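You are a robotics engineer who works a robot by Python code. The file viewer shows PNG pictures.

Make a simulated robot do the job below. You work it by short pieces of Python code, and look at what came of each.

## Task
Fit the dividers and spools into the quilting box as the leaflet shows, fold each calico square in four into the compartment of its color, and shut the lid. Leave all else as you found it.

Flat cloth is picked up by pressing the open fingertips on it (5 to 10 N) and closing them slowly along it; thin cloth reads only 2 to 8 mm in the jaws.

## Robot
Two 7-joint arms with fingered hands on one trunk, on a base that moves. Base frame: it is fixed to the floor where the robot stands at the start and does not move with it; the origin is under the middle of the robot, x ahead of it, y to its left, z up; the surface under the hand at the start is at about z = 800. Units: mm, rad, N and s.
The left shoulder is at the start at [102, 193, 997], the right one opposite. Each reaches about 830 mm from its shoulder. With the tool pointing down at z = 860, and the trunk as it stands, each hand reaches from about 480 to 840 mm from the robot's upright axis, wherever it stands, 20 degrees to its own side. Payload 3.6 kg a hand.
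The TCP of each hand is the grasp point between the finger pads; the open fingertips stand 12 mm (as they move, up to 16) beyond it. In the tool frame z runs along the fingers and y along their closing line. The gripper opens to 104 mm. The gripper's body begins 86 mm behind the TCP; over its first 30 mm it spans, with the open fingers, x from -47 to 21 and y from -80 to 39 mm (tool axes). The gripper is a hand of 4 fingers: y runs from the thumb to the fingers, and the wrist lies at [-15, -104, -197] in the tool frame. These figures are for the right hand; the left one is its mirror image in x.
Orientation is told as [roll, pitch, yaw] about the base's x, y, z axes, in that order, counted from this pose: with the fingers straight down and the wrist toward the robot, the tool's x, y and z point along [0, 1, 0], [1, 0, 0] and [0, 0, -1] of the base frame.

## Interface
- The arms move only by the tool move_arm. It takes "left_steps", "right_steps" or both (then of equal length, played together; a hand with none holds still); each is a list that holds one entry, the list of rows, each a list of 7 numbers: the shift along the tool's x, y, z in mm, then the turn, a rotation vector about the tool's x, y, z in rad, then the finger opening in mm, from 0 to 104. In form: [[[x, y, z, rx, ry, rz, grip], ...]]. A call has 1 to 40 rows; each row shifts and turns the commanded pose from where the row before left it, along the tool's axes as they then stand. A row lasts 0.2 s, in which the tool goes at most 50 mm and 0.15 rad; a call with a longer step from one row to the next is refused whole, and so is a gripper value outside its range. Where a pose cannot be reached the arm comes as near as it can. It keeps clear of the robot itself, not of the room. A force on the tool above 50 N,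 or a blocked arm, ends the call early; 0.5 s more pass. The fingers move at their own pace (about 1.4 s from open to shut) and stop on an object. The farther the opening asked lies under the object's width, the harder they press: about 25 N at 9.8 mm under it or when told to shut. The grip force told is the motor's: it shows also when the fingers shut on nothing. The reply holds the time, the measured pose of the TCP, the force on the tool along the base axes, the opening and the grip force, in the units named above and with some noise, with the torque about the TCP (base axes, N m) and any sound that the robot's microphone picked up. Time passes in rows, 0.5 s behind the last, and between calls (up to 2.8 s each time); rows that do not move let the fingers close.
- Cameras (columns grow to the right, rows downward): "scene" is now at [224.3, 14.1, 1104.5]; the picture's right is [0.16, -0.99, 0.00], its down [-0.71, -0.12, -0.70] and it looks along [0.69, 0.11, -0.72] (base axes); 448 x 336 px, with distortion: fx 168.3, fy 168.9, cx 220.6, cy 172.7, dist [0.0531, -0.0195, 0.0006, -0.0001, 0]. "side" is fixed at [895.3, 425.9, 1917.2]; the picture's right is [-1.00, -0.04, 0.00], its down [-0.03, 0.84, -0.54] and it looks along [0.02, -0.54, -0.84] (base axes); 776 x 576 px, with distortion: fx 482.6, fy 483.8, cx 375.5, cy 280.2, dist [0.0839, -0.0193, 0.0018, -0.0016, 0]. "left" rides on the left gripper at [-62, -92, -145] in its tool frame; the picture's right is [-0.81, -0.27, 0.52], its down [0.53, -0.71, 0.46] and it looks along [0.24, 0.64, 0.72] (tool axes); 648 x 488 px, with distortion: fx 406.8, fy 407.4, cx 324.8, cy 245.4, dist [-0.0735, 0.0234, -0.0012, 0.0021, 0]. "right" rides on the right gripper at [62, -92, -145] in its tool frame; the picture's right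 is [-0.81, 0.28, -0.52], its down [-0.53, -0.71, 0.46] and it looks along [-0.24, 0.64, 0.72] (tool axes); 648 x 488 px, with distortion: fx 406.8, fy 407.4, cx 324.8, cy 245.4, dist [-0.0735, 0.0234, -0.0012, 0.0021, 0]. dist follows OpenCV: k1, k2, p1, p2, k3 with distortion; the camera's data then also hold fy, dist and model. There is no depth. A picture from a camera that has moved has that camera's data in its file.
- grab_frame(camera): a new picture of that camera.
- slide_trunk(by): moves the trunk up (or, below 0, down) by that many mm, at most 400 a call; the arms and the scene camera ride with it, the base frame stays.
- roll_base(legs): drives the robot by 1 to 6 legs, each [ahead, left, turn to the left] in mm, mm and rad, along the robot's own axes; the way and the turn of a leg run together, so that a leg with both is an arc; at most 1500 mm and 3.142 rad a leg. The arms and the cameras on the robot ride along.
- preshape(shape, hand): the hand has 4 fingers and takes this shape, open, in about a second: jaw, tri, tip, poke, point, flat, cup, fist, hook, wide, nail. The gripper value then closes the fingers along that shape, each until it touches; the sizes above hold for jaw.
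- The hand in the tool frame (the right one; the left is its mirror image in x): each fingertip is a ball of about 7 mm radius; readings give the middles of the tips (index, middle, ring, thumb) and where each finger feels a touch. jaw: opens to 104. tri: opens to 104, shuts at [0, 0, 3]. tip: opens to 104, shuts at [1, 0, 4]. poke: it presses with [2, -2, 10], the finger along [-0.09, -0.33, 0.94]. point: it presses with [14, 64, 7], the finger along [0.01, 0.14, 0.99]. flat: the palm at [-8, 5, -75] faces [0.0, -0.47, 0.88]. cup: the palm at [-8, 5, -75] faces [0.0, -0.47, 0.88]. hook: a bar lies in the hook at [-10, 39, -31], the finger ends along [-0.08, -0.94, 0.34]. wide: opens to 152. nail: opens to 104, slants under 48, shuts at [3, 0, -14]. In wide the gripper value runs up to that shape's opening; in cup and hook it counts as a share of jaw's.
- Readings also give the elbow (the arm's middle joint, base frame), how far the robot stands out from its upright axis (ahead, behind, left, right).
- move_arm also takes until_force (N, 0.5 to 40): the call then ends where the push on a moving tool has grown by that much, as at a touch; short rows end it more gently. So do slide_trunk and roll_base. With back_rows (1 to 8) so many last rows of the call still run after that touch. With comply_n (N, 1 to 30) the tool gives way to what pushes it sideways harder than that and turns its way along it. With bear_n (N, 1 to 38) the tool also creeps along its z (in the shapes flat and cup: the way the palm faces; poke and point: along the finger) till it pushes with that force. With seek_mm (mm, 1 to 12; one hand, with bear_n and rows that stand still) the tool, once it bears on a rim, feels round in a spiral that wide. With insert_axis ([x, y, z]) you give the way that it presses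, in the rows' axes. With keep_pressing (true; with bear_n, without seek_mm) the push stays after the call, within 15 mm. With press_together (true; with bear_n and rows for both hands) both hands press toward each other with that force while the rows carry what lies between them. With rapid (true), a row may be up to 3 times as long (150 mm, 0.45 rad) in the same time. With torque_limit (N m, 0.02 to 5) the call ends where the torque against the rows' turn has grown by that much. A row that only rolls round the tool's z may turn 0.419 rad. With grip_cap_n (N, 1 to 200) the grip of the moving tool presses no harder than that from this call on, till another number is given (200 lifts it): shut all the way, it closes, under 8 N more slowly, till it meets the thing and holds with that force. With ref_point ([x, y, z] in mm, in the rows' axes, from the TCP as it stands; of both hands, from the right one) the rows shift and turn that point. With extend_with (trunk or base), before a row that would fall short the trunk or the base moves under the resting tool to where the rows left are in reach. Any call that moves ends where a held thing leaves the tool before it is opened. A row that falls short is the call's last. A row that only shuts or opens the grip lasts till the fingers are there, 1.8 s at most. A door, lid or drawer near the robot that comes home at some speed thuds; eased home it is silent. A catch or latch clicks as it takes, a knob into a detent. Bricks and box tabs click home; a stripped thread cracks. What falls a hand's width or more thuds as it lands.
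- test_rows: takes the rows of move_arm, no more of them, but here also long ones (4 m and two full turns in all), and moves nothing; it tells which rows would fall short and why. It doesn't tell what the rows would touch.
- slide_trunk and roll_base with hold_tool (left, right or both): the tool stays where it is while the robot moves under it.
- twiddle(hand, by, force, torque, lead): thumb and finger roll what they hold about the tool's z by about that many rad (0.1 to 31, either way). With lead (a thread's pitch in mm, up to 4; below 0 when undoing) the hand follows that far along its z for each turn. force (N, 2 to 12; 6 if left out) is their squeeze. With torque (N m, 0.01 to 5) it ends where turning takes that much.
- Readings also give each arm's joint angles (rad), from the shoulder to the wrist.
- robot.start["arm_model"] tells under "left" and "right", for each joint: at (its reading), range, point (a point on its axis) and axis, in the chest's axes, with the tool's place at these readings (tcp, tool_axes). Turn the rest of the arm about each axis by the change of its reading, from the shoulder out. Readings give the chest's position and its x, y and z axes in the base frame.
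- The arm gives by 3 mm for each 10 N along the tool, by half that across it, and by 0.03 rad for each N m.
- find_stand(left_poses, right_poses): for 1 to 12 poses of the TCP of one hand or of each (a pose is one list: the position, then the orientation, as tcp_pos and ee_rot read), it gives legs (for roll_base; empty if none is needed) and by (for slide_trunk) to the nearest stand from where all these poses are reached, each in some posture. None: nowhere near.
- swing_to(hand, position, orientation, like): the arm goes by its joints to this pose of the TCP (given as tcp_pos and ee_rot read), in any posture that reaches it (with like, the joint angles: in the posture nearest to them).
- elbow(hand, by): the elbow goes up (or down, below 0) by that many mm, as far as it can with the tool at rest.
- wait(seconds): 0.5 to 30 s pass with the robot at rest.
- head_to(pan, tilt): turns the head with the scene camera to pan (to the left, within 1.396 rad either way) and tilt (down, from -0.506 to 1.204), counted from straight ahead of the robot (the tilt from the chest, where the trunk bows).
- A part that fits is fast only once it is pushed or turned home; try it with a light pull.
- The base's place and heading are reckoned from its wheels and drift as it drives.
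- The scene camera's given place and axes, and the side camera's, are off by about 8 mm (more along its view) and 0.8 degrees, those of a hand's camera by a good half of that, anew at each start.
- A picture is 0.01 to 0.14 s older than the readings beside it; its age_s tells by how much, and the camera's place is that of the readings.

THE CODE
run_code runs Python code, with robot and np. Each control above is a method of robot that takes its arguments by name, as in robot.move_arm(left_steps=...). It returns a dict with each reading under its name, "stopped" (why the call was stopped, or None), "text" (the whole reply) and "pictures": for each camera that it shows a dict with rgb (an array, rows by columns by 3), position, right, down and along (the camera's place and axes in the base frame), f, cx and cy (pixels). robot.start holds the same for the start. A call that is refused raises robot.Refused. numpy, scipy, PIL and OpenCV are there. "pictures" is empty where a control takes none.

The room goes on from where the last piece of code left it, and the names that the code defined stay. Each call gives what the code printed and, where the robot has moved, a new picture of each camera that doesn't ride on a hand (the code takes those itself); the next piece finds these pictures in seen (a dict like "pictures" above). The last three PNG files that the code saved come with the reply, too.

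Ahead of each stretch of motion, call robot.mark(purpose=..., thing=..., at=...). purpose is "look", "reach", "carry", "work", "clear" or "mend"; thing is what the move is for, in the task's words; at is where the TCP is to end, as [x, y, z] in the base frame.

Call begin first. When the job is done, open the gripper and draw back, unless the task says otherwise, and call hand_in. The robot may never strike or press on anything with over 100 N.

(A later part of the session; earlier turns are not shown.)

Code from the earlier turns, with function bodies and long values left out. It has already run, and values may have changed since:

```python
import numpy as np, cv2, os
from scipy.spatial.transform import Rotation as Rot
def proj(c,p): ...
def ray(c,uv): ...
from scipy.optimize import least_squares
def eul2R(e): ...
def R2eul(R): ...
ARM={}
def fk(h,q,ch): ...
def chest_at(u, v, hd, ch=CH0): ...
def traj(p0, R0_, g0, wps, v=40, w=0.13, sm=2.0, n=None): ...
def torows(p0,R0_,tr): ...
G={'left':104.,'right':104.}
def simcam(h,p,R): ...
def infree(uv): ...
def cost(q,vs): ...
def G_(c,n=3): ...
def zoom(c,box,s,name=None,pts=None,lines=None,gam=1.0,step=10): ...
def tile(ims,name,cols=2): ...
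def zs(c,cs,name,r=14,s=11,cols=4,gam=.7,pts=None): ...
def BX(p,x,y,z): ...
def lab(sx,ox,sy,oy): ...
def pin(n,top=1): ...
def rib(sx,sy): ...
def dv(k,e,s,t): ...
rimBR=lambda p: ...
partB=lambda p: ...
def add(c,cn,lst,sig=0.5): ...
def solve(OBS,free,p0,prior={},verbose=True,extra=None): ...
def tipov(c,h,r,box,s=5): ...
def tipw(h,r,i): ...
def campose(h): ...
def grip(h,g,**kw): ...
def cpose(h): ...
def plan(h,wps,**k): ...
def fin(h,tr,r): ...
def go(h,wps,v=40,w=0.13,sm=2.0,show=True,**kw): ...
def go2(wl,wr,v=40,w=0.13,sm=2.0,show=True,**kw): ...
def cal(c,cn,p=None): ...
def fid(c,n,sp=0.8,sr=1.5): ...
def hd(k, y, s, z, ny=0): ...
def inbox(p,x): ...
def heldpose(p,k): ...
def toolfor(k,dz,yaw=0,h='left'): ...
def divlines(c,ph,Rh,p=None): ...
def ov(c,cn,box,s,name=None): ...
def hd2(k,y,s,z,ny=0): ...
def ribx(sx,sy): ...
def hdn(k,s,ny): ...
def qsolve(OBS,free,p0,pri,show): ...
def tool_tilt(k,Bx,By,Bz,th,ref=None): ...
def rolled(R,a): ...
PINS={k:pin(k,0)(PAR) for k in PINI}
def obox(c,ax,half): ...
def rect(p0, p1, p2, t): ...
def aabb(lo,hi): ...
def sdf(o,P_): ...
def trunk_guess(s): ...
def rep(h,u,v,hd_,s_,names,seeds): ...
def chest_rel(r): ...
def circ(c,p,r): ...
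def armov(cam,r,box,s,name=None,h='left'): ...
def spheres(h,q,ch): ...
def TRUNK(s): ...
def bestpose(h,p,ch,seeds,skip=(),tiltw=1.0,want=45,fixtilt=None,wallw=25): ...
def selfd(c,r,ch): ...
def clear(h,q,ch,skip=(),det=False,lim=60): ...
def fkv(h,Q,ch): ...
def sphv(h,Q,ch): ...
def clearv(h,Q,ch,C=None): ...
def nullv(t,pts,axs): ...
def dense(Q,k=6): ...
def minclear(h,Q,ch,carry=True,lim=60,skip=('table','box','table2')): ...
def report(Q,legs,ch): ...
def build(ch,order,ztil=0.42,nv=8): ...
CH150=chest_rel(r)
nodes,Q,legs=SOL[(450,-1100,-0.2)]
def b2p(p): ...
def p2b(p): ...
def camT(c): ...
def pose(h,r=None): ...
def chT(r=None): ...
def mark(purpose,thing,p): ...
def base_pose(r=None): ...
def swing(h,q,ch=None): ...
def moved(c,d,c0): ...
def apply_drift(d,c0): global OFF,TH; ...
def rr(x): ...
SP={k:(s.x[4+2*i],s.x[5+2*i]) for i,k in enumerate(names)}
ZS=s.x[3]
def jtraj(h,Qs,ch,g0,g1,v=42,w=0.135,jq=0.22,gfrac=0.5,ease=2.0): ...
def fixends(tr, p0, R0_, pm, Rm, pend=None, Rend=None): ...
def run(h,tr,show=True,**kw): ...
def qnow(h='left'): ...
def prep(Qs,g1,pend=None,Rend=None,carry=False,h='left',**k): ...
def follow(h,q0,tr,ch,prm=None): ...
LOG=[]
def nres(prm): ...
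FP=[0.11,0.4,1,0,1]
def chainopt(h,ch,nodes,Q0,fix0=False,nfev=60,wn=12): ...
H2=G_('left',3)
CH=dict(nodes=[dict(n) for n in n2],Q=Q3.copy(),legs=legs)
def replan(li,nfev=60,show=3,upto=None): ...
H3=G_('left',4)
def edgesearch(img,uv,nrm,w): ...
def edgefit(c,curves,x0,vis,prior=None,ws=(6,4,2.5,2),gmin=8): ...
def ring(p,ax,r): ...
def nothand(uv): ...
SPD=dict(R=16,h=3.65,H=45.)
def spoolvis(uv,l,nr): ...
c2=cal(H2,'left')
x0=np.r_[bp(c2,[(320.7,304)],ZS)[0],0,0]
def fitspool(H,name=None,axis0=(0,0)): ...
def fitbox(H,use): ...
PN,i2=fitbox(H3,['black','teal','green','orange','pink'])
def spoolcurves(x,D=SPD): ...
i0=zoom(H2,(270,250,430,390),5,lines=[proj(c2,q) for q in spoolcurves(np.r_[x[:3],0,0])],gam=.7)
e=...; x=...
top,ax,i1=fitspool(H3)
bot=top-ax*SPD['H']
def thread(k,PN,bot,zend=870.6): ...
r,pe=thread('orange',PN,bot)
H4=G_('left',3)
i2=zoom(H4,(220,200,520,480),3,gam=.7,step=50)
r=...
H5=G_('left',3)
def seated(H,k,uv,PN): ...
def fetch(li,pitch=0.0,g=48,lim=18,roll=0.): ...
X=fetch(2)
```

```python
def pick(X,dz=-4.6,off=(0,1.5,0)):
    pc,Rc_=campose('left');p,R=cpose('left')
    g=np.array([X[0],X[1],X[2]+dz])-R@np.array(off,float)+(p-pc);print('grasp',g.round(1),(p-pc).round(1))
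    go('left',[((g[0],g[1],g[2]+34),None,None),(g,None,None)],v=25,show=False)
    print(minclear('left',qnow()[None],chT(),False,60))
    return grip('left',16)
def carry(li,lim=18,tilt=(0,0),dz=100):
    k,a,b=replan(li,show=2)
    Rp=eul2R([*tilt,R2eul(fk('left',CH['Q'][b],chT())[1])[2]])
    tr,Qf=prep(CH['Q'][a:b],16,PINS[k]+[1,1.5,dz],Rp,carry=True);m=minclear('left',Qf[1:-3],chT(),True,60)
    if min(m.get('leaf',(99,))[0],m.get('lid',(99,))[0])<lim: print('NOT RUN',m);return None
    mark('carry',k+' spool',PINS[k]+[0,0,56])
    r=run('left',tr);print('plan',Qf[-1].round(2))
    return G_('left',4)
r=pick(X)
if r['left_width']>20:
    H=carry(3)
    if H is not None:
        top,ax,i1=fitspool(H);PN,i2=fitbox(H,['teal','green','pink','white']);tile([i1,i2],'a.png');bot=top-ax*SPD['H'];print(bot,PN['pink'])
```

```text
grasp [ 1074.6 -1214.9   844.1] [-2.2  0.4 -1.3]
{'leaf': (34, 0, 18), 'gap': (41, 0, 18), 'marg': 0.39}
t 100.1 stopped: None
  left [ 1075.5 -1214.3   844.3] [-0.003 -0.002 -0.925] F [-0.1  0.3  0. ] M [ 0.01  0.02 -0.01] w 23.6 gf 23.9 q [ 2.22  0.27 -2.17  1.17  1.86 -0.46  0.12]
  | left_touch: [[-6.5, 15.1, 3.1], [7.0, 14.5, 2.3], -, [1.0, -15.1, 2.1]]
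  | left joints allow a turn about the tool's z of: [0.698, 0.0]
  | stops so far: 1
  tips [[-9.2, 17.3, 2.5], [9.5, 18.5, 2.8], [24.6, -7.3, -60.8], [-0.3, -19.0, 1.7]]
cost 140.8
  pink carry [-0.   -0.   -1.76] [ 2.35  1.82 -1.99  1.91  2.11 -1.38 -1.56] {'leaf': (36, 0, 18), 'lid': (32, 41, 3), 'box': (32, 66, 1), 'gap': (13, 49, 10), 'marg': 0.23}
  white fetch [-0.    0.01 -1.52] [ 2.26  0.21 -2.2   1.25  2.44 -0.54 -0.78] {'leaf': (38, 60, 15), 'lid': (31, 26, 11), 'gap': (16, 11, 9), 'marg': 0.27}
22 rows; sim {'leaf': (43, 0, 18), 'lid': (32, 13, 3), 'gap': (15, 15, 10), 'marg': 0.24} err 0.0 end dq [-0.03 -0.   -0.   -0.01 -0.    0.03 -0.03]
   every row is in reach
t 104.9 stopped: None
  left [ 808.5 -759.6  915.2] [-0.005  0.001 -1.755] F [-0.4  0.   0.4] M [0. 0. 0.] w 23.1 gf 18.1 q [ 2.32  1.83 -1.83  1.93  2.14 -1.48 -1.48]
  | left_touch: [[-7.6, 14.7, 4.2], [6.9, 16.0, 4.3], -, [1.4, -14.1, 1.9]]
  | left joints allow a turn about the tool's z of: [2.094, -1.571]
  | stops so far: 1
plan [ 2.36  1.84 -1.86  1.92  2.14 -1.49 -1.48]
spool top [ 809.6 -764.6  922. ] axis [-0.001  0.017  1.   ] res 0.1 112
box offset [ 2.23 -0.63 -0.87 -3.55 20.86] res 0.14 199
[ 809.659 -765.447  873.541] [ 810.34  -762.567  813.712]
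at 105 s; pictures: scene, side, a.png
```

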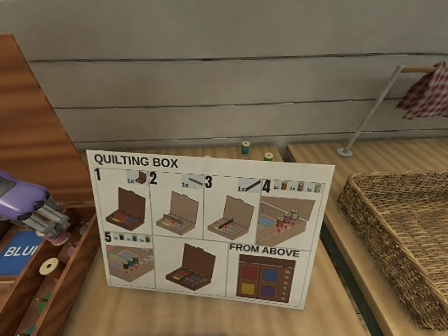

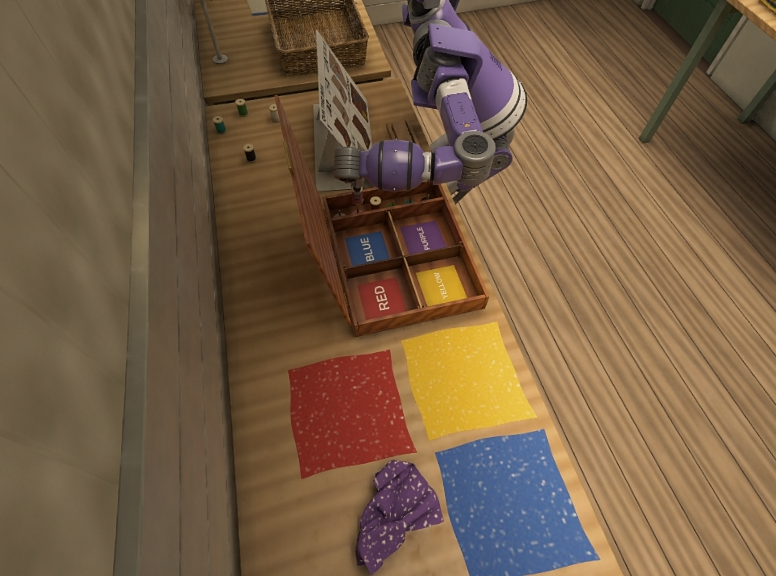

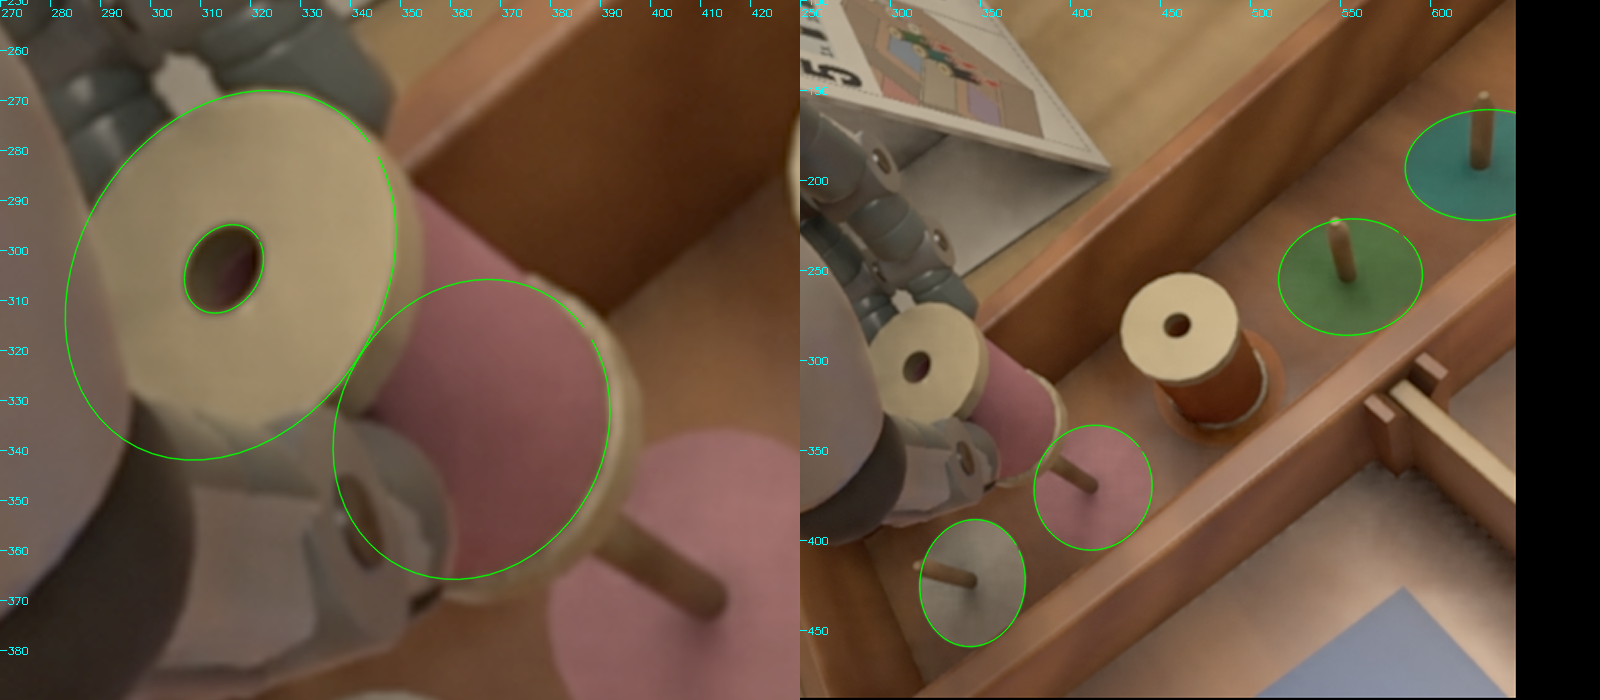

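```python
def finish(k,PN,bot,zend=870.6,g=33):
    r,pe=thread(k,PN,bot,zend)
    if r['stopped']: 
        H=G_('left',3);zoom(H,(220,200,520,480),3,'b.png',gam=.7,step=50);return False
    mark('clear',k+' spool',pe);r=grip('left',g)
    H=G_('left',3);c=cal(H,'left');PN2,_=PN,None
    x,tg,e=edgefit(c,lambda y:spoolcurves(np.r_[y,0,0])[:2],PN[k]+[0,0,49],lambda uv,l,nr:nothand(uv),ws=(7,4,2))
    print(k,'top rel pin foot',(x-PN[k]).round(1),e)
    zoom(H,(220,200,520,480),3,'b.png',lines=[proj(c,q) for q in spoolcurves(np.r_[x,0,0])[:2]],gam=.7,step=50)
    return np.abs(x-PN[k]-[0,0,49]).max()<5
if finish('pink',PN,bot): X=fetch(4)
```

```text
shift [0.7 2.9 0. ]
t 107.6 stopped: None
  left [ 809.3 -758.   872.2] [-0.002 -0.001 -1.756] F [-2.  -3.   0.6] M [-0.1   0.03  0.  ] w 24.6 gf 20.5 q [ 2.26  1.81 -1.92  1.89  2.13 -1.36 -1.58]
  | left_touch: [[-6.5, 14.4, 4.3], [7.4, 14.6, 4.4], -, [1.1, -15.2, 2.4]]
  | left joints allow a turn about the tool's z of: [2.094, -1.745]
  | stops so far: 1
t 108.9 stopped: None
  left [ 811.1 -756.2  871.2] [ 0.004 -0.001 -1.754] F [ 0.4 -0.8  0.4] M [0.04 0.02 0.01] w 32.8 gf 0.1 q [ 2.26  1.81 -1.92  1.89  2.13 -1.36 -1.59]
  | left joints allow a turn about the tool's z of: [2.094, -1.745]
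  | stops so far: 1
  tips [[-7.7, 22.1, 4.2], [8.2, 23.1, 3.7], [24.9, -3.9, -61.4], [0.5, -24.3, 2.8]]
pink top rel pin foot [-0.7 -0.4 48.7] 0.09476571382551001
cost 136.0
  white fetch [-0.    0.01 -1.52] [ 2.26  0.21 -2.2   1.25  2.45 -0.54 -0.78] {'leaf': (38, 60, 15), 'lid': (32, 35, 14), 'box': (31, 0, 1), 'gap': (18, 16, 9), 'marg': 0.23}
  white carry [ 0.02 -0.01 -1.37] [ 2.34  1.8  -1.98  1.86  2.09 -1.13 -1.27] {'leaf': (38, 0, 15), 'lid': (8, 66, 1), 'box': (33, 66, 1), 'gap': (-1, 63, 1), 'marg': 0.22}
23 rows; sim {'leaf': (47, 14, 0), 'lid': (34, 14, 14), 'box': (37, 0, 1), 'gap': (26, 6, 9), 'marg': 0.22} err 0.0 end dq [-0.03  0.02  0.06  0.   -0.09 -0.02  0.05]
   every row is in reach
{'leaf': (34, 25, 15), 'lid': (34, 12, 14), 'gap': (26, 4, 9), 'marg': 0.22}
t 114.0 stopped: None
  left [  989.4 -1256.6   909.1] [ 0.001  0.003 -1.52 ] F [ 0.2 -0.3 -0.4] M [-0.03 -0.03 -0.03] w 46.6 gf 0.1 q [ 2.34  0.27 -2.1   1.3   2.35 -0.64 -0.67]
  | left joints allow a turn about the tool's z of: [0.698, -0.524]
  | stops so far: 1
plan [ 2.35  0.26 -2.12  1.3   2.38 -0.63 -0.68] {'marg': 0.47}
spool top [  989.7 -1260.8   849.5] was [  987.3 -1257.8] 0.09372416451014086
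at 114 s; pictures: scene, side, b.png, a.png
```

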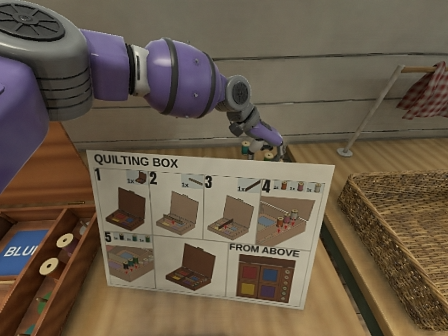

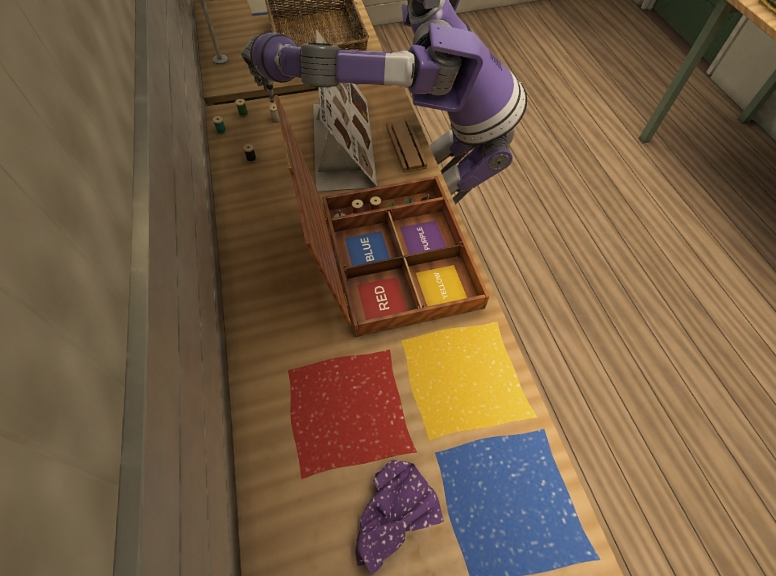

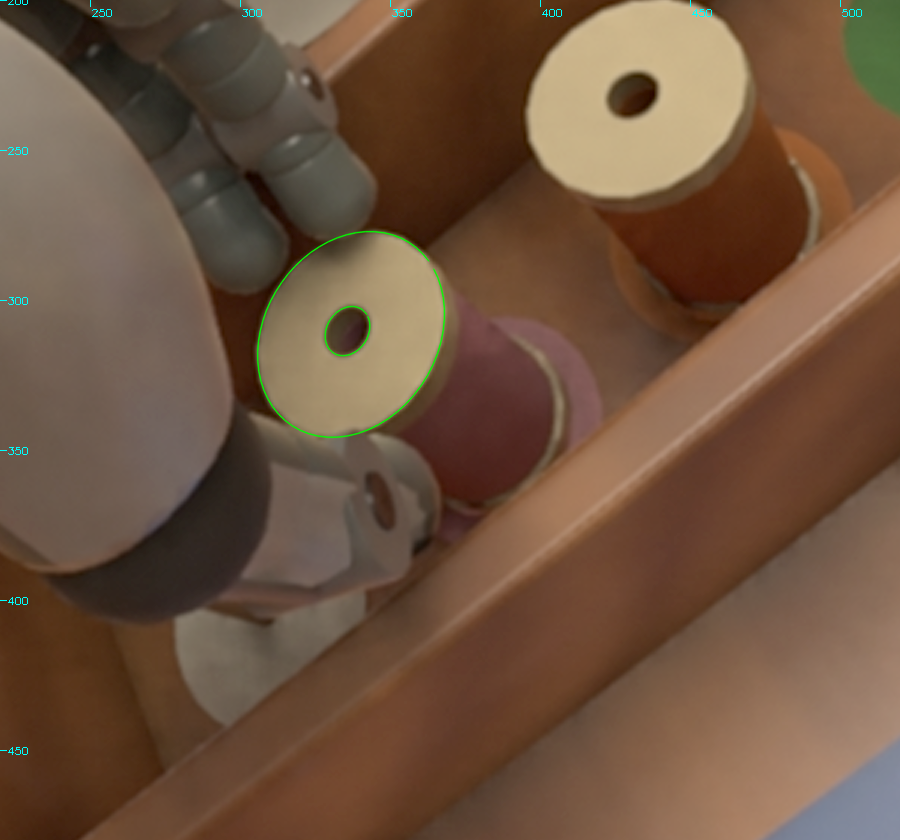

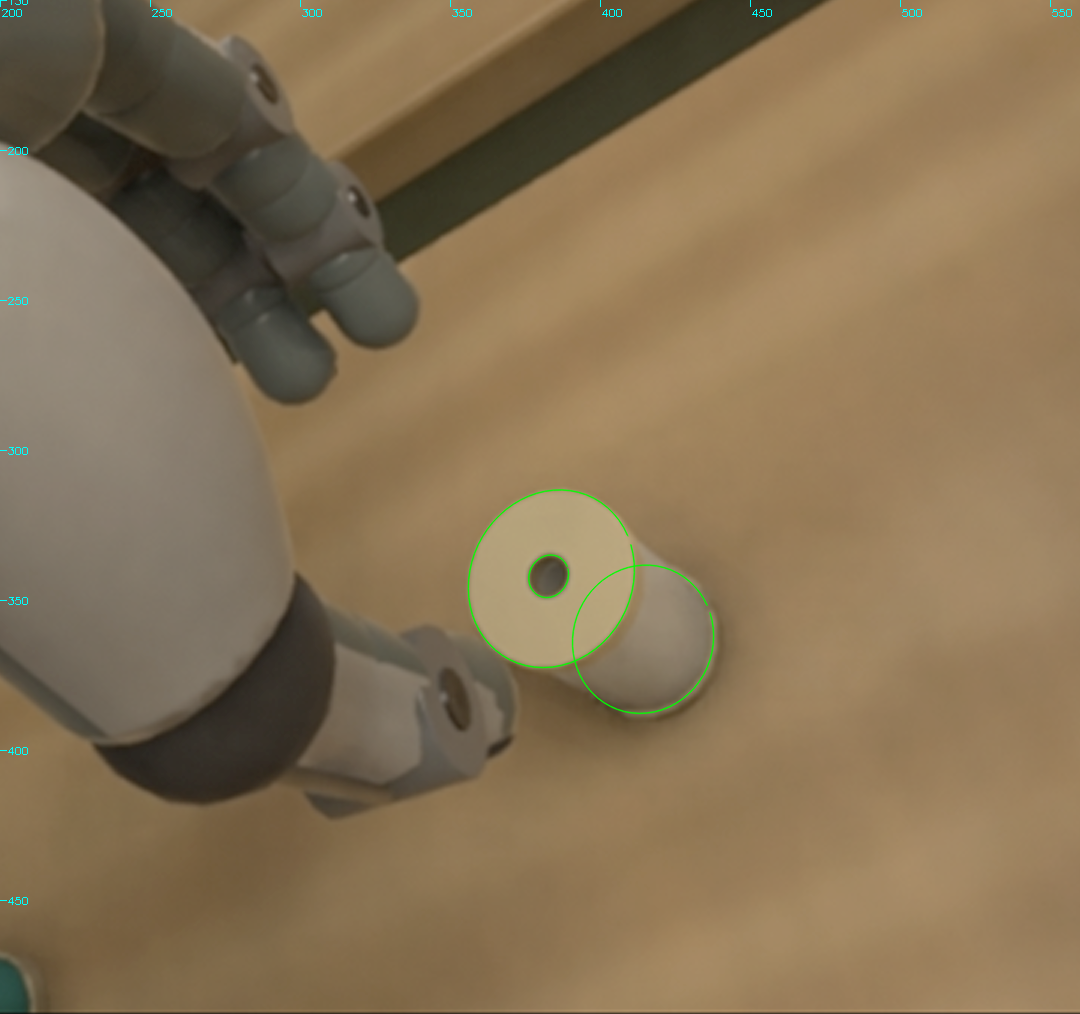

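```python
k,kind,a,b=legs[5];CH['nodes'][b]['yaw']=-1.6;CH['nodes'][b]['yw']=40
r=pick(X)
if r['left_width']>20:
    H=carry(5)
    if H is not None:
        top,ax,i1=fitspool(H);PN,i2=fitbox(H,['green','white']);tile([i1,i2],'a.png');bot=top-ax*SPD['H'];print(bot,PN['white'])
        S_=G_('scene',3);D_=G_('side',3);tile([zoom(S_,(0,160,120,280),6,gam=.7),zoom(D_,(300,130,400,240),6.5,gam=.7)],'b.png')
```

```text
grasp [  986.8 -1260.4   845.1] [-2.9 -1.1  0.1]
{'leaf': (34, 0, 18), 'gap': (44, 0, 18), 'marg': 0.44}
t 116.6 stopped: None
  left [  987.1 -1259.7   844.8] [ 0.002  0.001 -1.52 ] F [-0.6  0.5  0.1] M [ 0.01  0.01 -0.03] w 23.7 gf 15.4 q [ 2.22  0.24 -2.12  1.25  2.31 -0.56 -0.71]
  | left_touch: [[-6.6, 12.7, 3.9], [6.3, 14.3, 4.5], -, [0.7, -16.0, 3.6]]
  | left joints allow a turn about the tool's z of: [0.698, -0.349]
  | stops so far: 1
  tips [[-7.5, 16.9, 4.3], [7.6, 19.3, 4.3], [24.8, -6.6, -59.6], [-0.2, -20.9, 3.0]]
cost 132.0
  white carry [ 0.06  0.   -1.57] [ 2.34  1.76 -1.99  1.82  2.12 -1.22 -1.47] {'leaf': (37, 0, 18), 'lid': (15, 66, 1), 'box': (33, 66, 1), 'gap': (0, 63, 1), 'marg': 0.25}
  black fetch [ 0.01  0.02 -0.91] [ 2.34  0.53 -2.35  1.33  2.14 -0.39 -0.23] {'leaf': (37, 60, 15), 'lid': (21, 0, 1), 'gap': (1, 0, 1), 'marg': 0.14}
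23 rows; sim {'leaf': (38, 0, 15), 'lid': (17, 22, 1), 'gap': (-1, 22, 1), 'marg': 0.26} err 0.0 end dq [-0.01 -0.03 -0.02 -0.04  0.01 -0.   -0.01]
   every row is in reach
t 121.7 stopped: None
  left [ 863.5 -757.7  913.9] [ 0.    -0.004 -1.571] F [-0.6  0.2 -0.7] M [-0.01  0.02 -0.01] w 22.1 gf 11.6 q [ 2.36  1.73 -1.88  1.78  2.16 -1.37 -1.38]
  | left_touch: [[-7.3, 12.1, 3.6], [6.8, 14.6, 3.3], -, [1.8, -15.6, 3.4]]
  | left joints allow a turn about the tool's z of: [2.094, -3.491]
  | stops so far: 1
plan [ 2.38  1.73 -1.9   1.79  2.15 -1.37 -1.37]
spool top [ 866.8 -758.7  919.2] axis [ 0.028 -0.036  0.999] res 0.23 112
box offset [ 1.99  1.57 -2.32 -3.04 20.92] res 0.1 63
[ 865.44  -756.925  870.781] [ 864.062 -760.353  812.266]
at 122 s; pictures: scene, side, a.png, b.png
```

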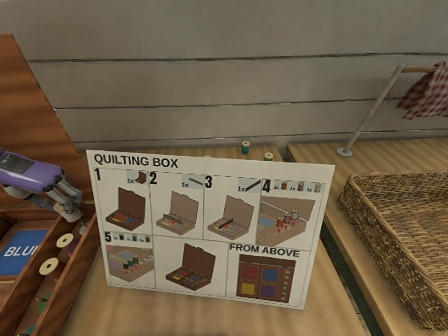

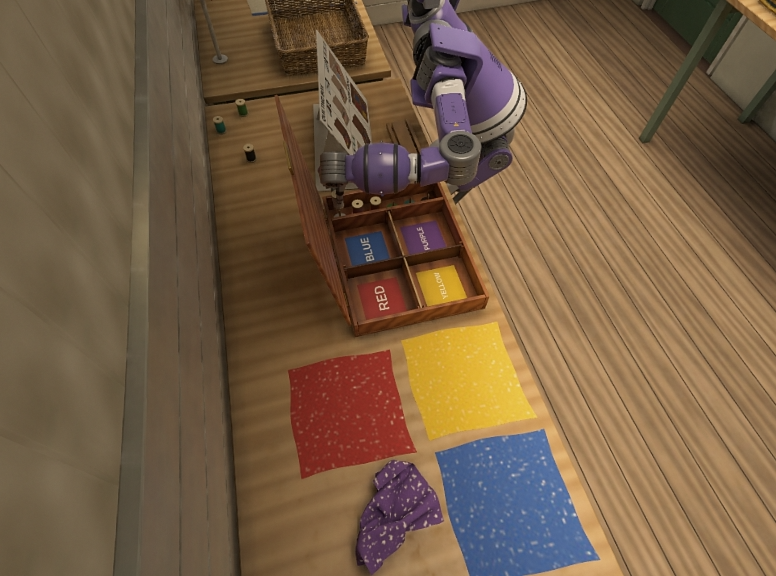

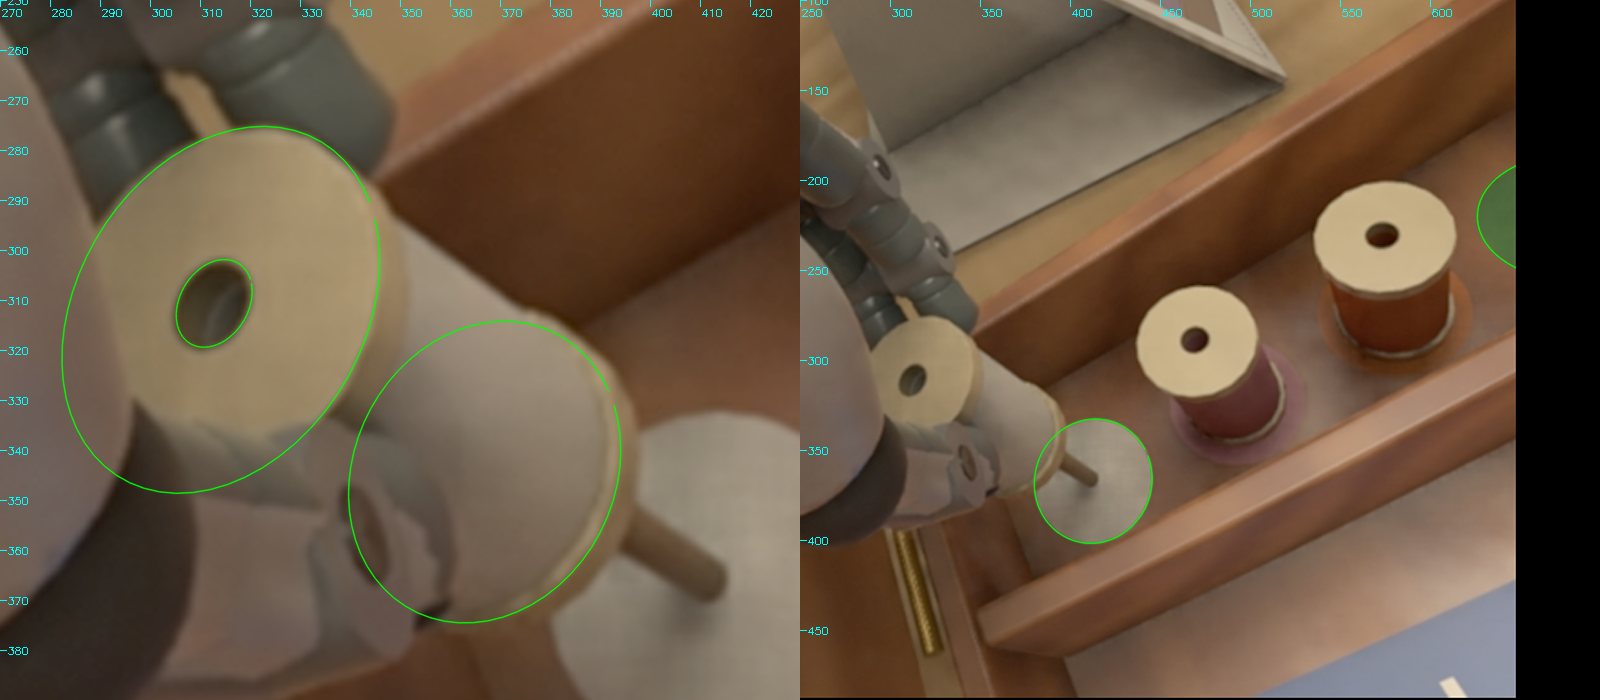

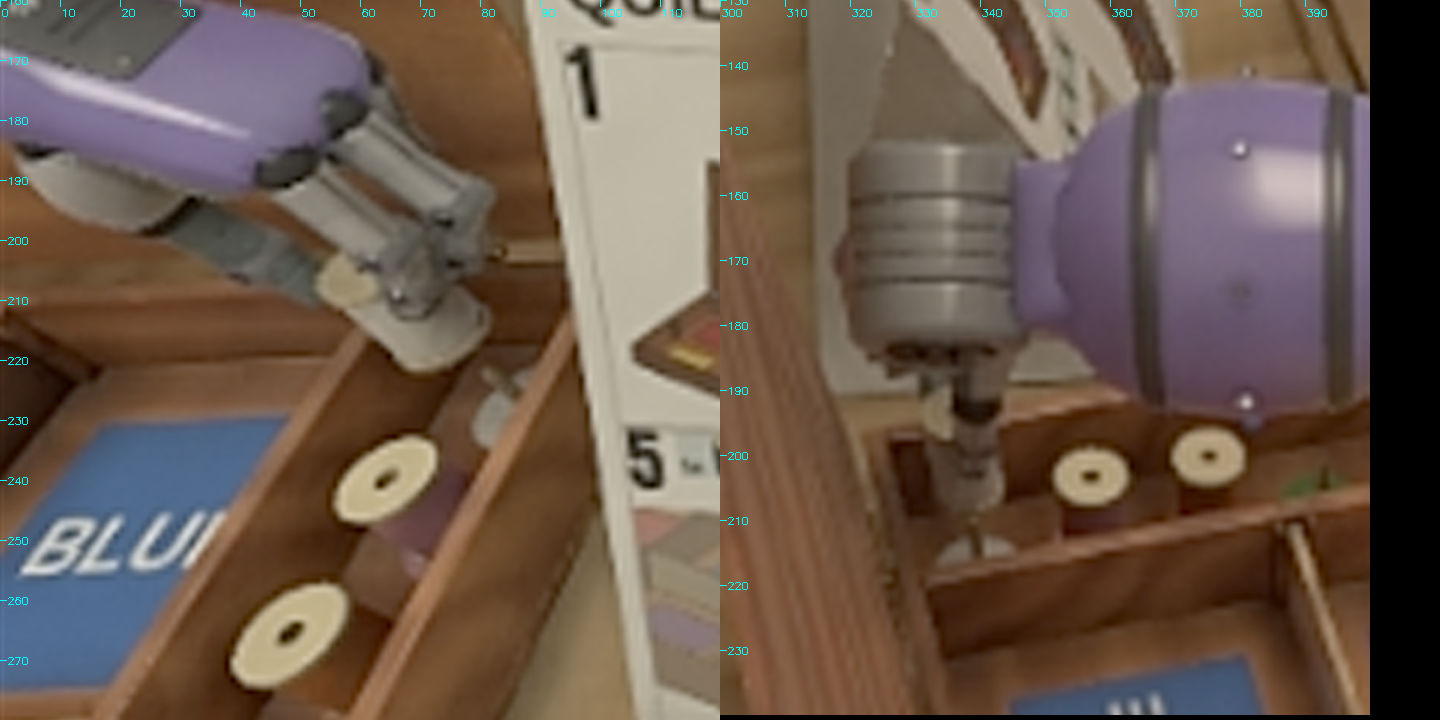

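```python
if finish('white',PN,np.array([866.2,-757.1,871])): X=fetch(6,pitch=0.01,lim=12)
```

```text
shift [-2.1 -3.3  0. ]
t 124.0 stopped: None
  left [ 861.3 -762.3  872.1] [ 0.001 -0.002 -1.571] F [ 0.2  1.4 -0.4] M [0.04 0.03 0.  ] w 23.1 gf 13.0 q [ 2.28  1.71 -1.95  1.78  2.16 -1.24 -1.45]
  | left_touch: [[-7.3, 12.0, 4.3], [8.3, 14.0, 3.7], -, [2.0, -16.1, 3.1]]
  | left joints allow a turn about the tool's z of: [2.269, -3.491]
  | stops so far: 1
t 125.5 stopped: None
  left [ 861.5 -763.1  871.6] [ 0.001 -0.004 -1.571] F [ 0.5 -0.2  0.9] M [-0.01 -0.01  0.03] w 33.1 gf 0.1 q [ 2.28  1.71 -1.95  1.78  2.16 -1.24 -1.46]
  | left joints allow a turn about the tool's z of: [2.269, -3.491]
  | stops so far: 1
  tips [[-8.9, 22.7, 3.5], [8.7, 23.8, 4.3], [24.9, -7.1, -56.3], [-0.3, -25.0, 3.1]]
white top rel pin foot [-1.2 -0.8 50.2] 0.07278360546393599
cost 117.1
  black fetch [ 0.01  0.02 -0.91] [ 2.35  0.53 -2.35  1.33  2.14 -0.39 -0.23] {'leaf': (37, 60, 15), 'lid': (13, 0, 1), 'box': (27, 0, 1), 'gap': (0, 0, 1), 'marg': 0.13}
  black carry [-0.   -0.01 -2.22] [ 2.02  2.38 -1.84  2.42  1.97 -1.59 -2.02] {'leaf': (37, 0, 15), 'lid': (28, 6, 15), 'box': (32, 66, 1), 'gap': (27, 0, 15), 'marg': 0.06}
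26 rows; sim {'leaf': (48, 15, 7), 'lid': (14, 0, 1), 'box': (32, 0, 1), 'gap': (0, 0, 1), 'marg': 0.17} err 0.1 end dq [-0.02  0.02  0.05 -0.   -0.08 -0.02  0.05]
   every row is in reach
{'leaf': (30, 28, 15), 'lid': (24, 28, 16), 'box': (50, 0, 6), 'gap': (13, 0, 1), 'marg': 0.17}
t 131.2 stopped: None
  left [ 1091.1 -1081.3   907.5] [ 0.002  0.008 -0.905] F [-0.9 -0.1 -0.4] M [-0.02  0.02  0.05] w 47.6 gf 0.0 q [ 2.38  0.62 -2.17  1.38  1.98 -0.57 -0.12]
  | left joints allow a turn about the tool's z of: [0.873, -0.175]
  | stops so far: 1
plan [ 2.5   0.54 -2.38  1.38  2.24 -0.47 -0.25] {'leaf': (57, 0, 14), 'lid': (21, 0, 15), 'gap': (47, 0, 14), 'marg': 0.39}
spool top [ 1093.2 -1084.6   849.9] was [ 1090.7 -1082.6] 0.14358314110219517
at 131 s; pictures: scene, side, b.png, a.png
```

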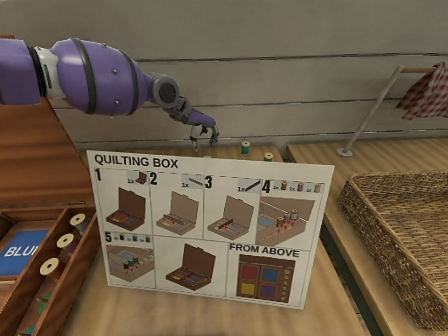

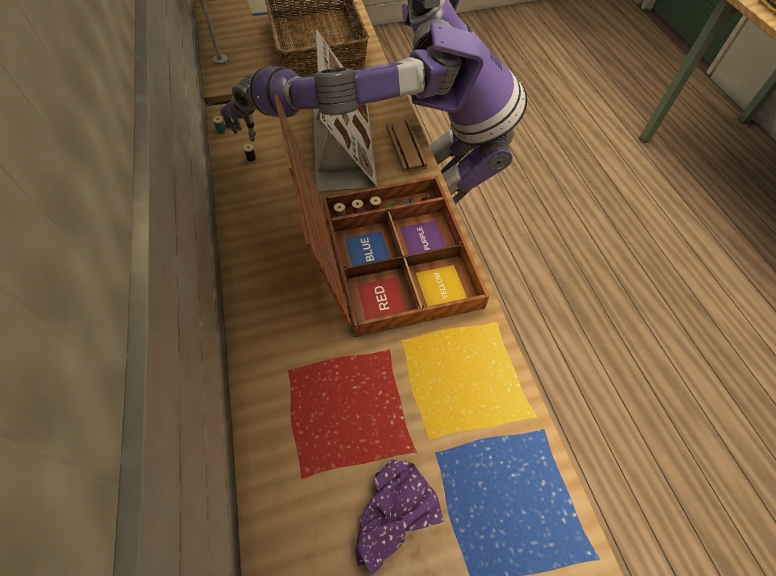

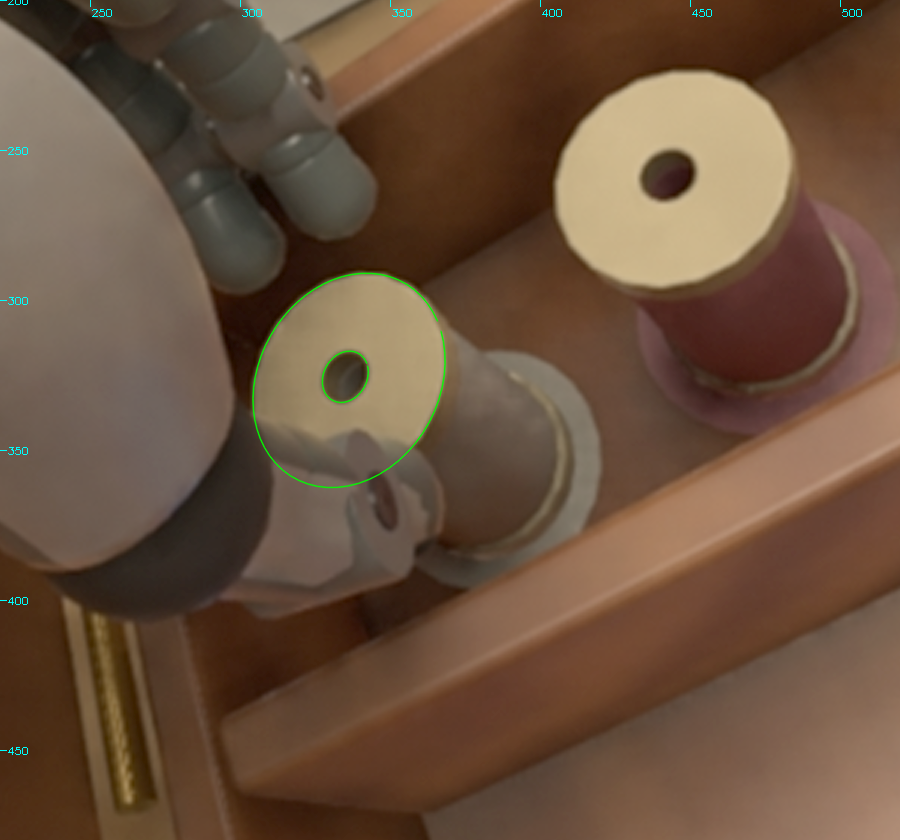

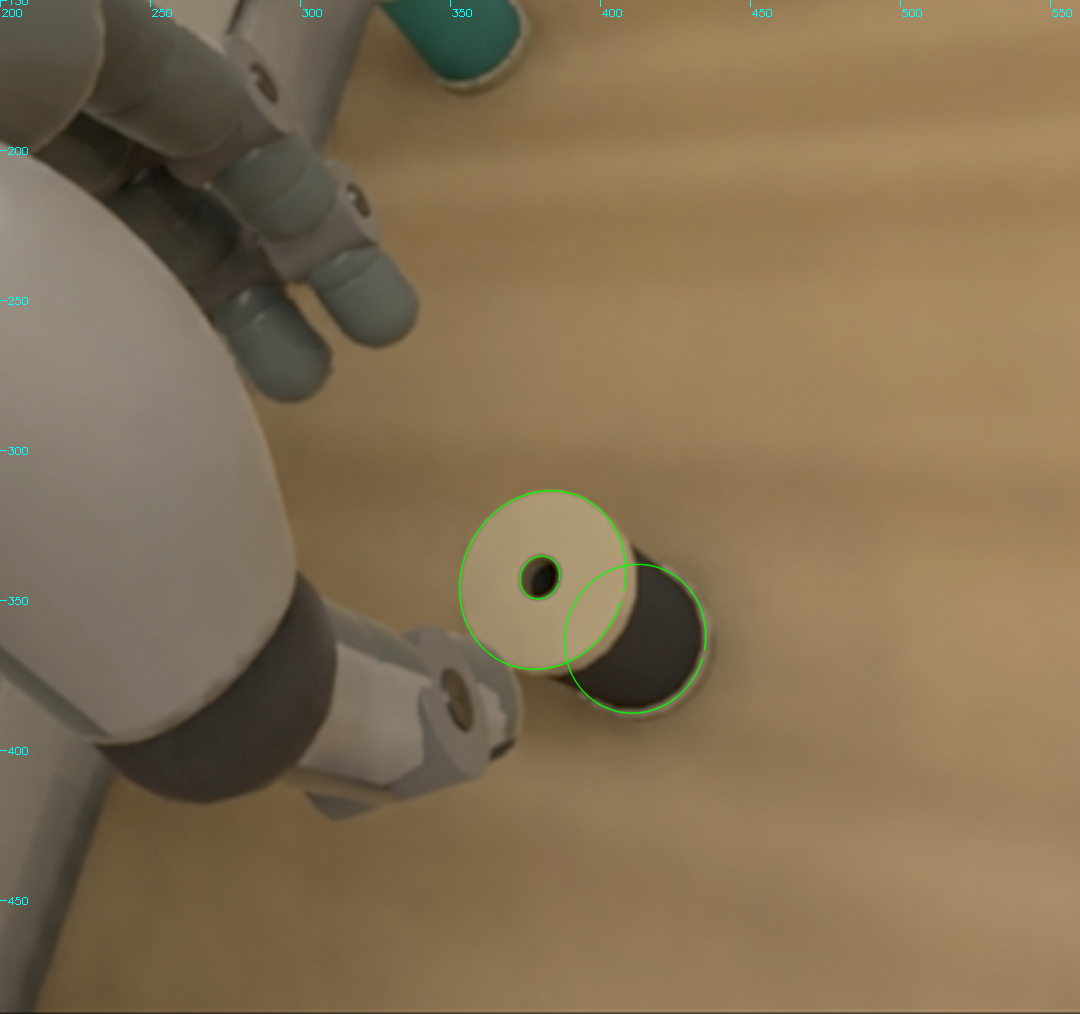

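```python
def bestgrasp(p,ch,q0,tilt=None,tw=3,mg=0.40,yaw=None):
    m=ARM['left']
    def res(q):
        C,t,R,pts,axs=sphv('left',q[None],ch);d=clearv('left',None,ch,C);e=R2eul(R[0])
        o=[np.maximum(45-d[k][0,:],0)/10 for k in('leaf','wedge')]+[np.maximum(35-d['lid'][0],0)/10,np.maximum(22-np.delete(d['wall'][0],[9,10]),0)/8]
        return np.r_[t[0]-p,(e[:2]-(0 if tilt is None else tilt))*tw,np.concatenate(o),0 if yaw is None else (e[2]-yaw)*30]
    s=least_squares(res,np.clip(q0,m['lo']+mg+.001,m['hi']-mg-.001),bounds=(m['lo']+mg,m['hi']-mg));q=s.x;t,R,_,_=fk('left',q,ch)
    print('   ',(t-p).round(0),R2eul(R).round(2),q.round(2),minclear('left',q[None],ch,False,50));return q
ch=chT();print(base_pose())
print('black');bestgrasp(np.array([1092,-1083,845.]),ch,qnow(),tw=100,yaw=-0.905);bestgrasp(np.array([1092,-1083,845.]),ch,qnow(),tw=100);bestgrasp(np.array([1092,-1083,845.]),ch,qnow(),tw=4)
u0,v0,h0=base_pose()
for st,s_ in [((u0,v0,h0),150),((u0,v0,h0),190),((u0,v0,-0.45),150),((u0,v0,-0.45),190),((u0-10,v0+30,-0.65),150),((u0-10,v0+30,-0.65),190)]:
    f=(s_-150)/40;cr=(CH150[0]+f*np.array([-7,0,39]),Rot.from_euler('y',0.527-0.043*f).as_matrix())
    ch=chest_at(*st,cr);print(np.round(st,2),s_)
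    bestgrasp(np.array([*SP['teal'],845.]),ch,CH['Q'][legs[8][3]],tw=2,tilt=np.array([0.3,0]))
    bestgrasp(np.array([*SP['green'],845.]),ch,CH['Q'][legs[10][3]],tw=8)
```

```text
(np.float64(432.8292956781826), np.float64(-1086.2100255474215), np.float64(-0.21133364898699925))
black
    [ 0. -0.  0.] [-0.    0.01 -0.91] [ 2.24  0.59 -2.17  1.31  1.95 -0.48 -0.16] {'leaf': (26, 0, 15), 'lid': (21, 0, 16), 'gap': (15, 0, 15), 'marg': 0.4}
    [ 0. -0.  0.] [ 0.    0.   -1.23] [ 2.21  0.54 -2.17  1.12  2.46 -0.65 -0.91] {'leaf': (36, 0, 17), 'lid': (21, 0, 16), 'gap': (26, 0, 17), 'marg': 0.4}
    [-0.  0.  0.] [ 0.02  0.13 -0.99] [ 2.24  0.51 -2.17  1.19  2.06 -0.64 -0.32] {'leaf': (41, 0, 17), 'lid': (38, 0, 17), 'gap': (31, 0, 15), 'marg': 0.4}
[  432.83 -1086.21    -0.21] 150
    [-1.  0.  1.] [ 0.52 -0.08 -1.14] [ 2.09  0.07 -2.17  0.82  1.35 -0.36  0.09] {'leaf': (-3, 0, 18), 'wedge': (42, 0, 18), 'wall': (19, 0, 9), 'gap': (47, 0, 18), 'marg': 0.4}
    [-0.  0.  0.] [-0.02 -0.13 -0.67] [ 2.15 -0.   -2.17  0.95  1.4  -0.46  0.83] {'leaf': (13, 0, 18), 'marg': 0.4}
[  432.83 -1086.21    -0.21] 190
    [-1.  0.  1.] [ 0.51 -0.13 -1.11] [ 1.93  0.02 -2.17  0.66  1.37 -0.27  0.06] {'leaf': (1, 0, 18), 'wedge': (45, 0, 18), 'wall': (20, 0, 9), 'marg': 0.4}
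    [-0.  0.  1.] [-0.03 -0.19 -0.75] [ 1.99 -0.   -2.17  0.85  1.42 -0.31  0.68] {'leaf': (16, 0, 17), 'marg': 0.4}
[  432.83 -1086.21    -0.45] 150
    [-0.  0.  0.] [ 0.54  0.1  -1.26] [ 2.18  0.42 -2.17  1.07  1.37 -0.5  -0.05] {'leaf': (29, 0, 18), 'wall': (19, 0, 9), 'marg': 0.4}
    [-0.  0.  0.] [-0.   -0.   -0.46] [ 2.22  0.3  -2.17  1.18  1.25 -0.73  1.18] {'leaf': (41, 0, 18), 'marg': 0.4}
[  432.83 -1086.21    -0.45] 190
    [-0.  0.  0.] [ 0.52  0.05 -1.25] [ 2.03  0.39 -2.17  0.97  1.34 -0.39 -0.03] {'leaf': (36, 0, 18), 'wall': (19, 0, 9), 'marg': 0.4}
    [ 0.  0. -0.] [-0.   -0.   -0.87] [ 2.06  0.3  -2.16  1.    1.68 -0.46  0.37] {'leaf': (45, 0, 18), 'marg': 0.4}
[  422.83 -1056.21    -0.65] 150
    [-0.  0.  0.] [ 0.52  0.16 -1.32] [ 2.2   0.64 -2.17  1.12  1.43 -0.55 -0.17] {'leaf': (34, 0, 19), 'wall': (19, 0, 9), 'marg': 0.4}
    [-0.  0.  0.] [ 0.    0.   -0.37] [ 2.23  0.5  -2.17  1.27  1.16 -0.83  1.35] {'leaf': (43, 0, 19), 'marg': 0.4}
[  422.83 -1056.21    -0.65] 190
    [-0.  0.  0.] [ 0.42  0.03 -1.47] [ 2.04  0.65 -2.17  0.95  2.12 -0.36 -0.9 ] {'leaf': (44, 0, 18), 'wall': (19, 0, 9), 'marg': 0.4}
    [0. 0. 0.] [ 0.  0. -1.] [ 2.08  0.54 -2.16  1.06  1.79 -0.44  0.17] {'marg': 0.4}
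at 131 s; pictures: none, as the robot has not moved
```

```python
FP0=FP
r=pick(X,off=(0,1.0,0))
k,a,b=replan(7,show=1,upto=7)
Rp=eul2R([0,0.008,R2eul(fk('left',CH['Q'][b],chT())[1])[2]])
tr,Qf=prep(CH['Q'][a:b],16,PINS[k]+[1,1,100],Rp,carry=True)
for prm in ([0.11,0.4,1,0,1],[0.3,0.4,1,0,1],[0.6,0.4,1,0,1]):
    Qx,e=follow('left',qnow(),tr,chT(),prm);print(prm,minclear('left',Qx,chT(),True,50),Qx[-1].round(2))
print(robot.test_rows(left_steps=[torows(*cpose('left'),tr+traj(tr[-1][0],Rp,16,[(tr[-1][0]-[0,0,44],None,None)]))])['text'])
```

```text
grasp [ 1092.7 -1084.3   846.4] [ 0.2 -0.5  1.1]
{'leaf': (29, 0, 15), 'lid': (23, 0, 16), 'gap': (18, 0, 15), 'marg': 0.37}
t 134.0 stopped: None
  left [ 1092.7 -1083.2   846. ] [ 0.002  0.008 -0.905] F [-0.9 -0.1  0.9] M [ 0.    0.   -0.01] w 22.1 gf 13.5 q [ 2.27  0.58 -2.2   1.32  1.97 -0.47 -0.16]
  | left_touch: [[-8.6, 14.7, 3.8], [7.2, 12.1, 3.8], -, [-1.9, -14.9, 3.2]]
  | left joints allow a turn about the tool's z of: [0.873, 0.0]
  | stops so far: 1
  tips [[-9.0, 19.3, 4.7], [8.3, 18.2, 3.7], [25.6, -6.8, -59.8], [0.4, -20.0, 3.6]]
cost 19.7
  black carry [-0.   -0.01 -2.23] [ 2.02  2.37 -1.84  2.42  1.96 -1.59 -2.03] {'leaf': (31, 0, 15), 'lid': (25, 6, 15), 'box': (32, 66, 1), 'gap': (20, 0, 15), 'marg': 0.06}
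24 rows; sim {'leaf': (33, 0, 15), 'lid': (23, 0, 16), 'gap': (22, 0, 15), 'marg': 0.05} err 0.0 end dq [-0.03 -0.   -0.02  0.   -0.03  0.04 -0.02]
   every row is in reach
[0.11, 0.4, 1, 0, 1] {'leaf': (33, 0, 15), 'lid': (23, 0, 16), 'gap': (22, 0, 15), 'marg': 0.05} [ 2.08  2.42 -1.68  2.46  2.07 -1.74 -1.96]
[0.3, 0.4, 1, 0, 1] {'leaf': (33, 0, 15), 'lid': (23, 0, 16), 'gap': (22, 0, 15), 'marg': 0.05} [ 1.92  2.41 -1.63  2.46  2.1  -1.63 -2.02]
[0.6, 0.4, 1, 0, 1] {'leaf': (32, 0, 15), 'lid': (22, 0, 16), 'gap': (21, 0, 15), 'marg': 0.05} [ 1.88  2.41 -1.62  2.46  2.1  -1.6  -2.04]
every row is in reach
left fingertips at the last pose, as now bent (base frame): [[754.0, -587.0, 867.0], [771.0, -592.0, 867.0], [795.0, -575.0, 931.0], [777.0, -554.0, 868.0]]
at 134 s; pictures: scene, side
```

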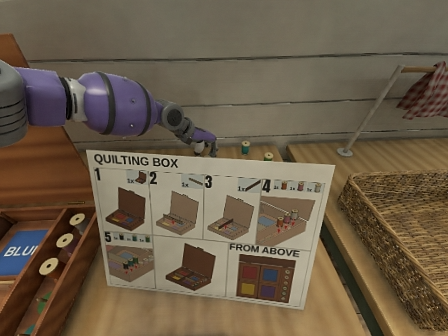

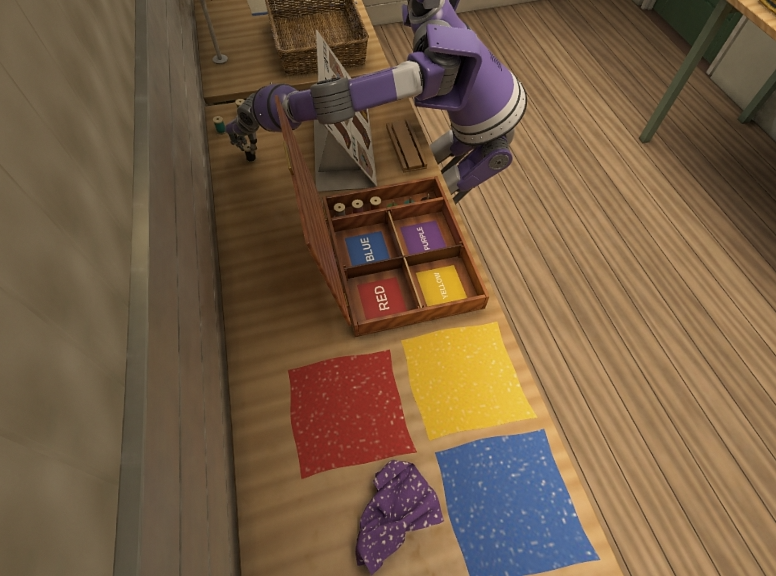

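```python
mark('carry','black spool',PINS[k]+[0,0,58]);qs0=qnow()
r=run('left',tr);LOG.append((qs0,tr,qnow(),chT()))
H=G_('left',4)
top,ax,i1=fitspool(H);PN,i2=fitbox(H,['black','teal']);tile([i1,i2],'a.png');bot=top-ax*SPD['H'];print(bot,PN['black'])
```

```text
t 139.2 stopped: None
  left [ 595.  -759.7  913.4] [ 0.002  0.009 -2.23 ] F [ 0.2 -0.2  0.2] M [ 0.06 -0.03 -0.01] w 21.9 gf 10.3 q [ 2.01  2.4  -1.67  2.45  2.08 -1.68 -1.98]
  | left_touch: [[-7.6, 13.9, 3.8], [7.5, 12.9, 4.6], -, [-1.7, -16.1, 2.0]]
  | left joints allow a turn about the tool's z of: [0.349, -0.349]
  | stops so far: 1
spool top [ 594.4 -762.2  918.8] axis [-0.021  0.006  1.   ] res 0.12 117
box offset [ 1.98 -0.42 -0.43 -2.63 20.71] res 0.14 98
[ 595.451 -762.537  870.346] [ 594.228 -762.268  814.156]
at 139 s; pictures: scene, side, a.png
```

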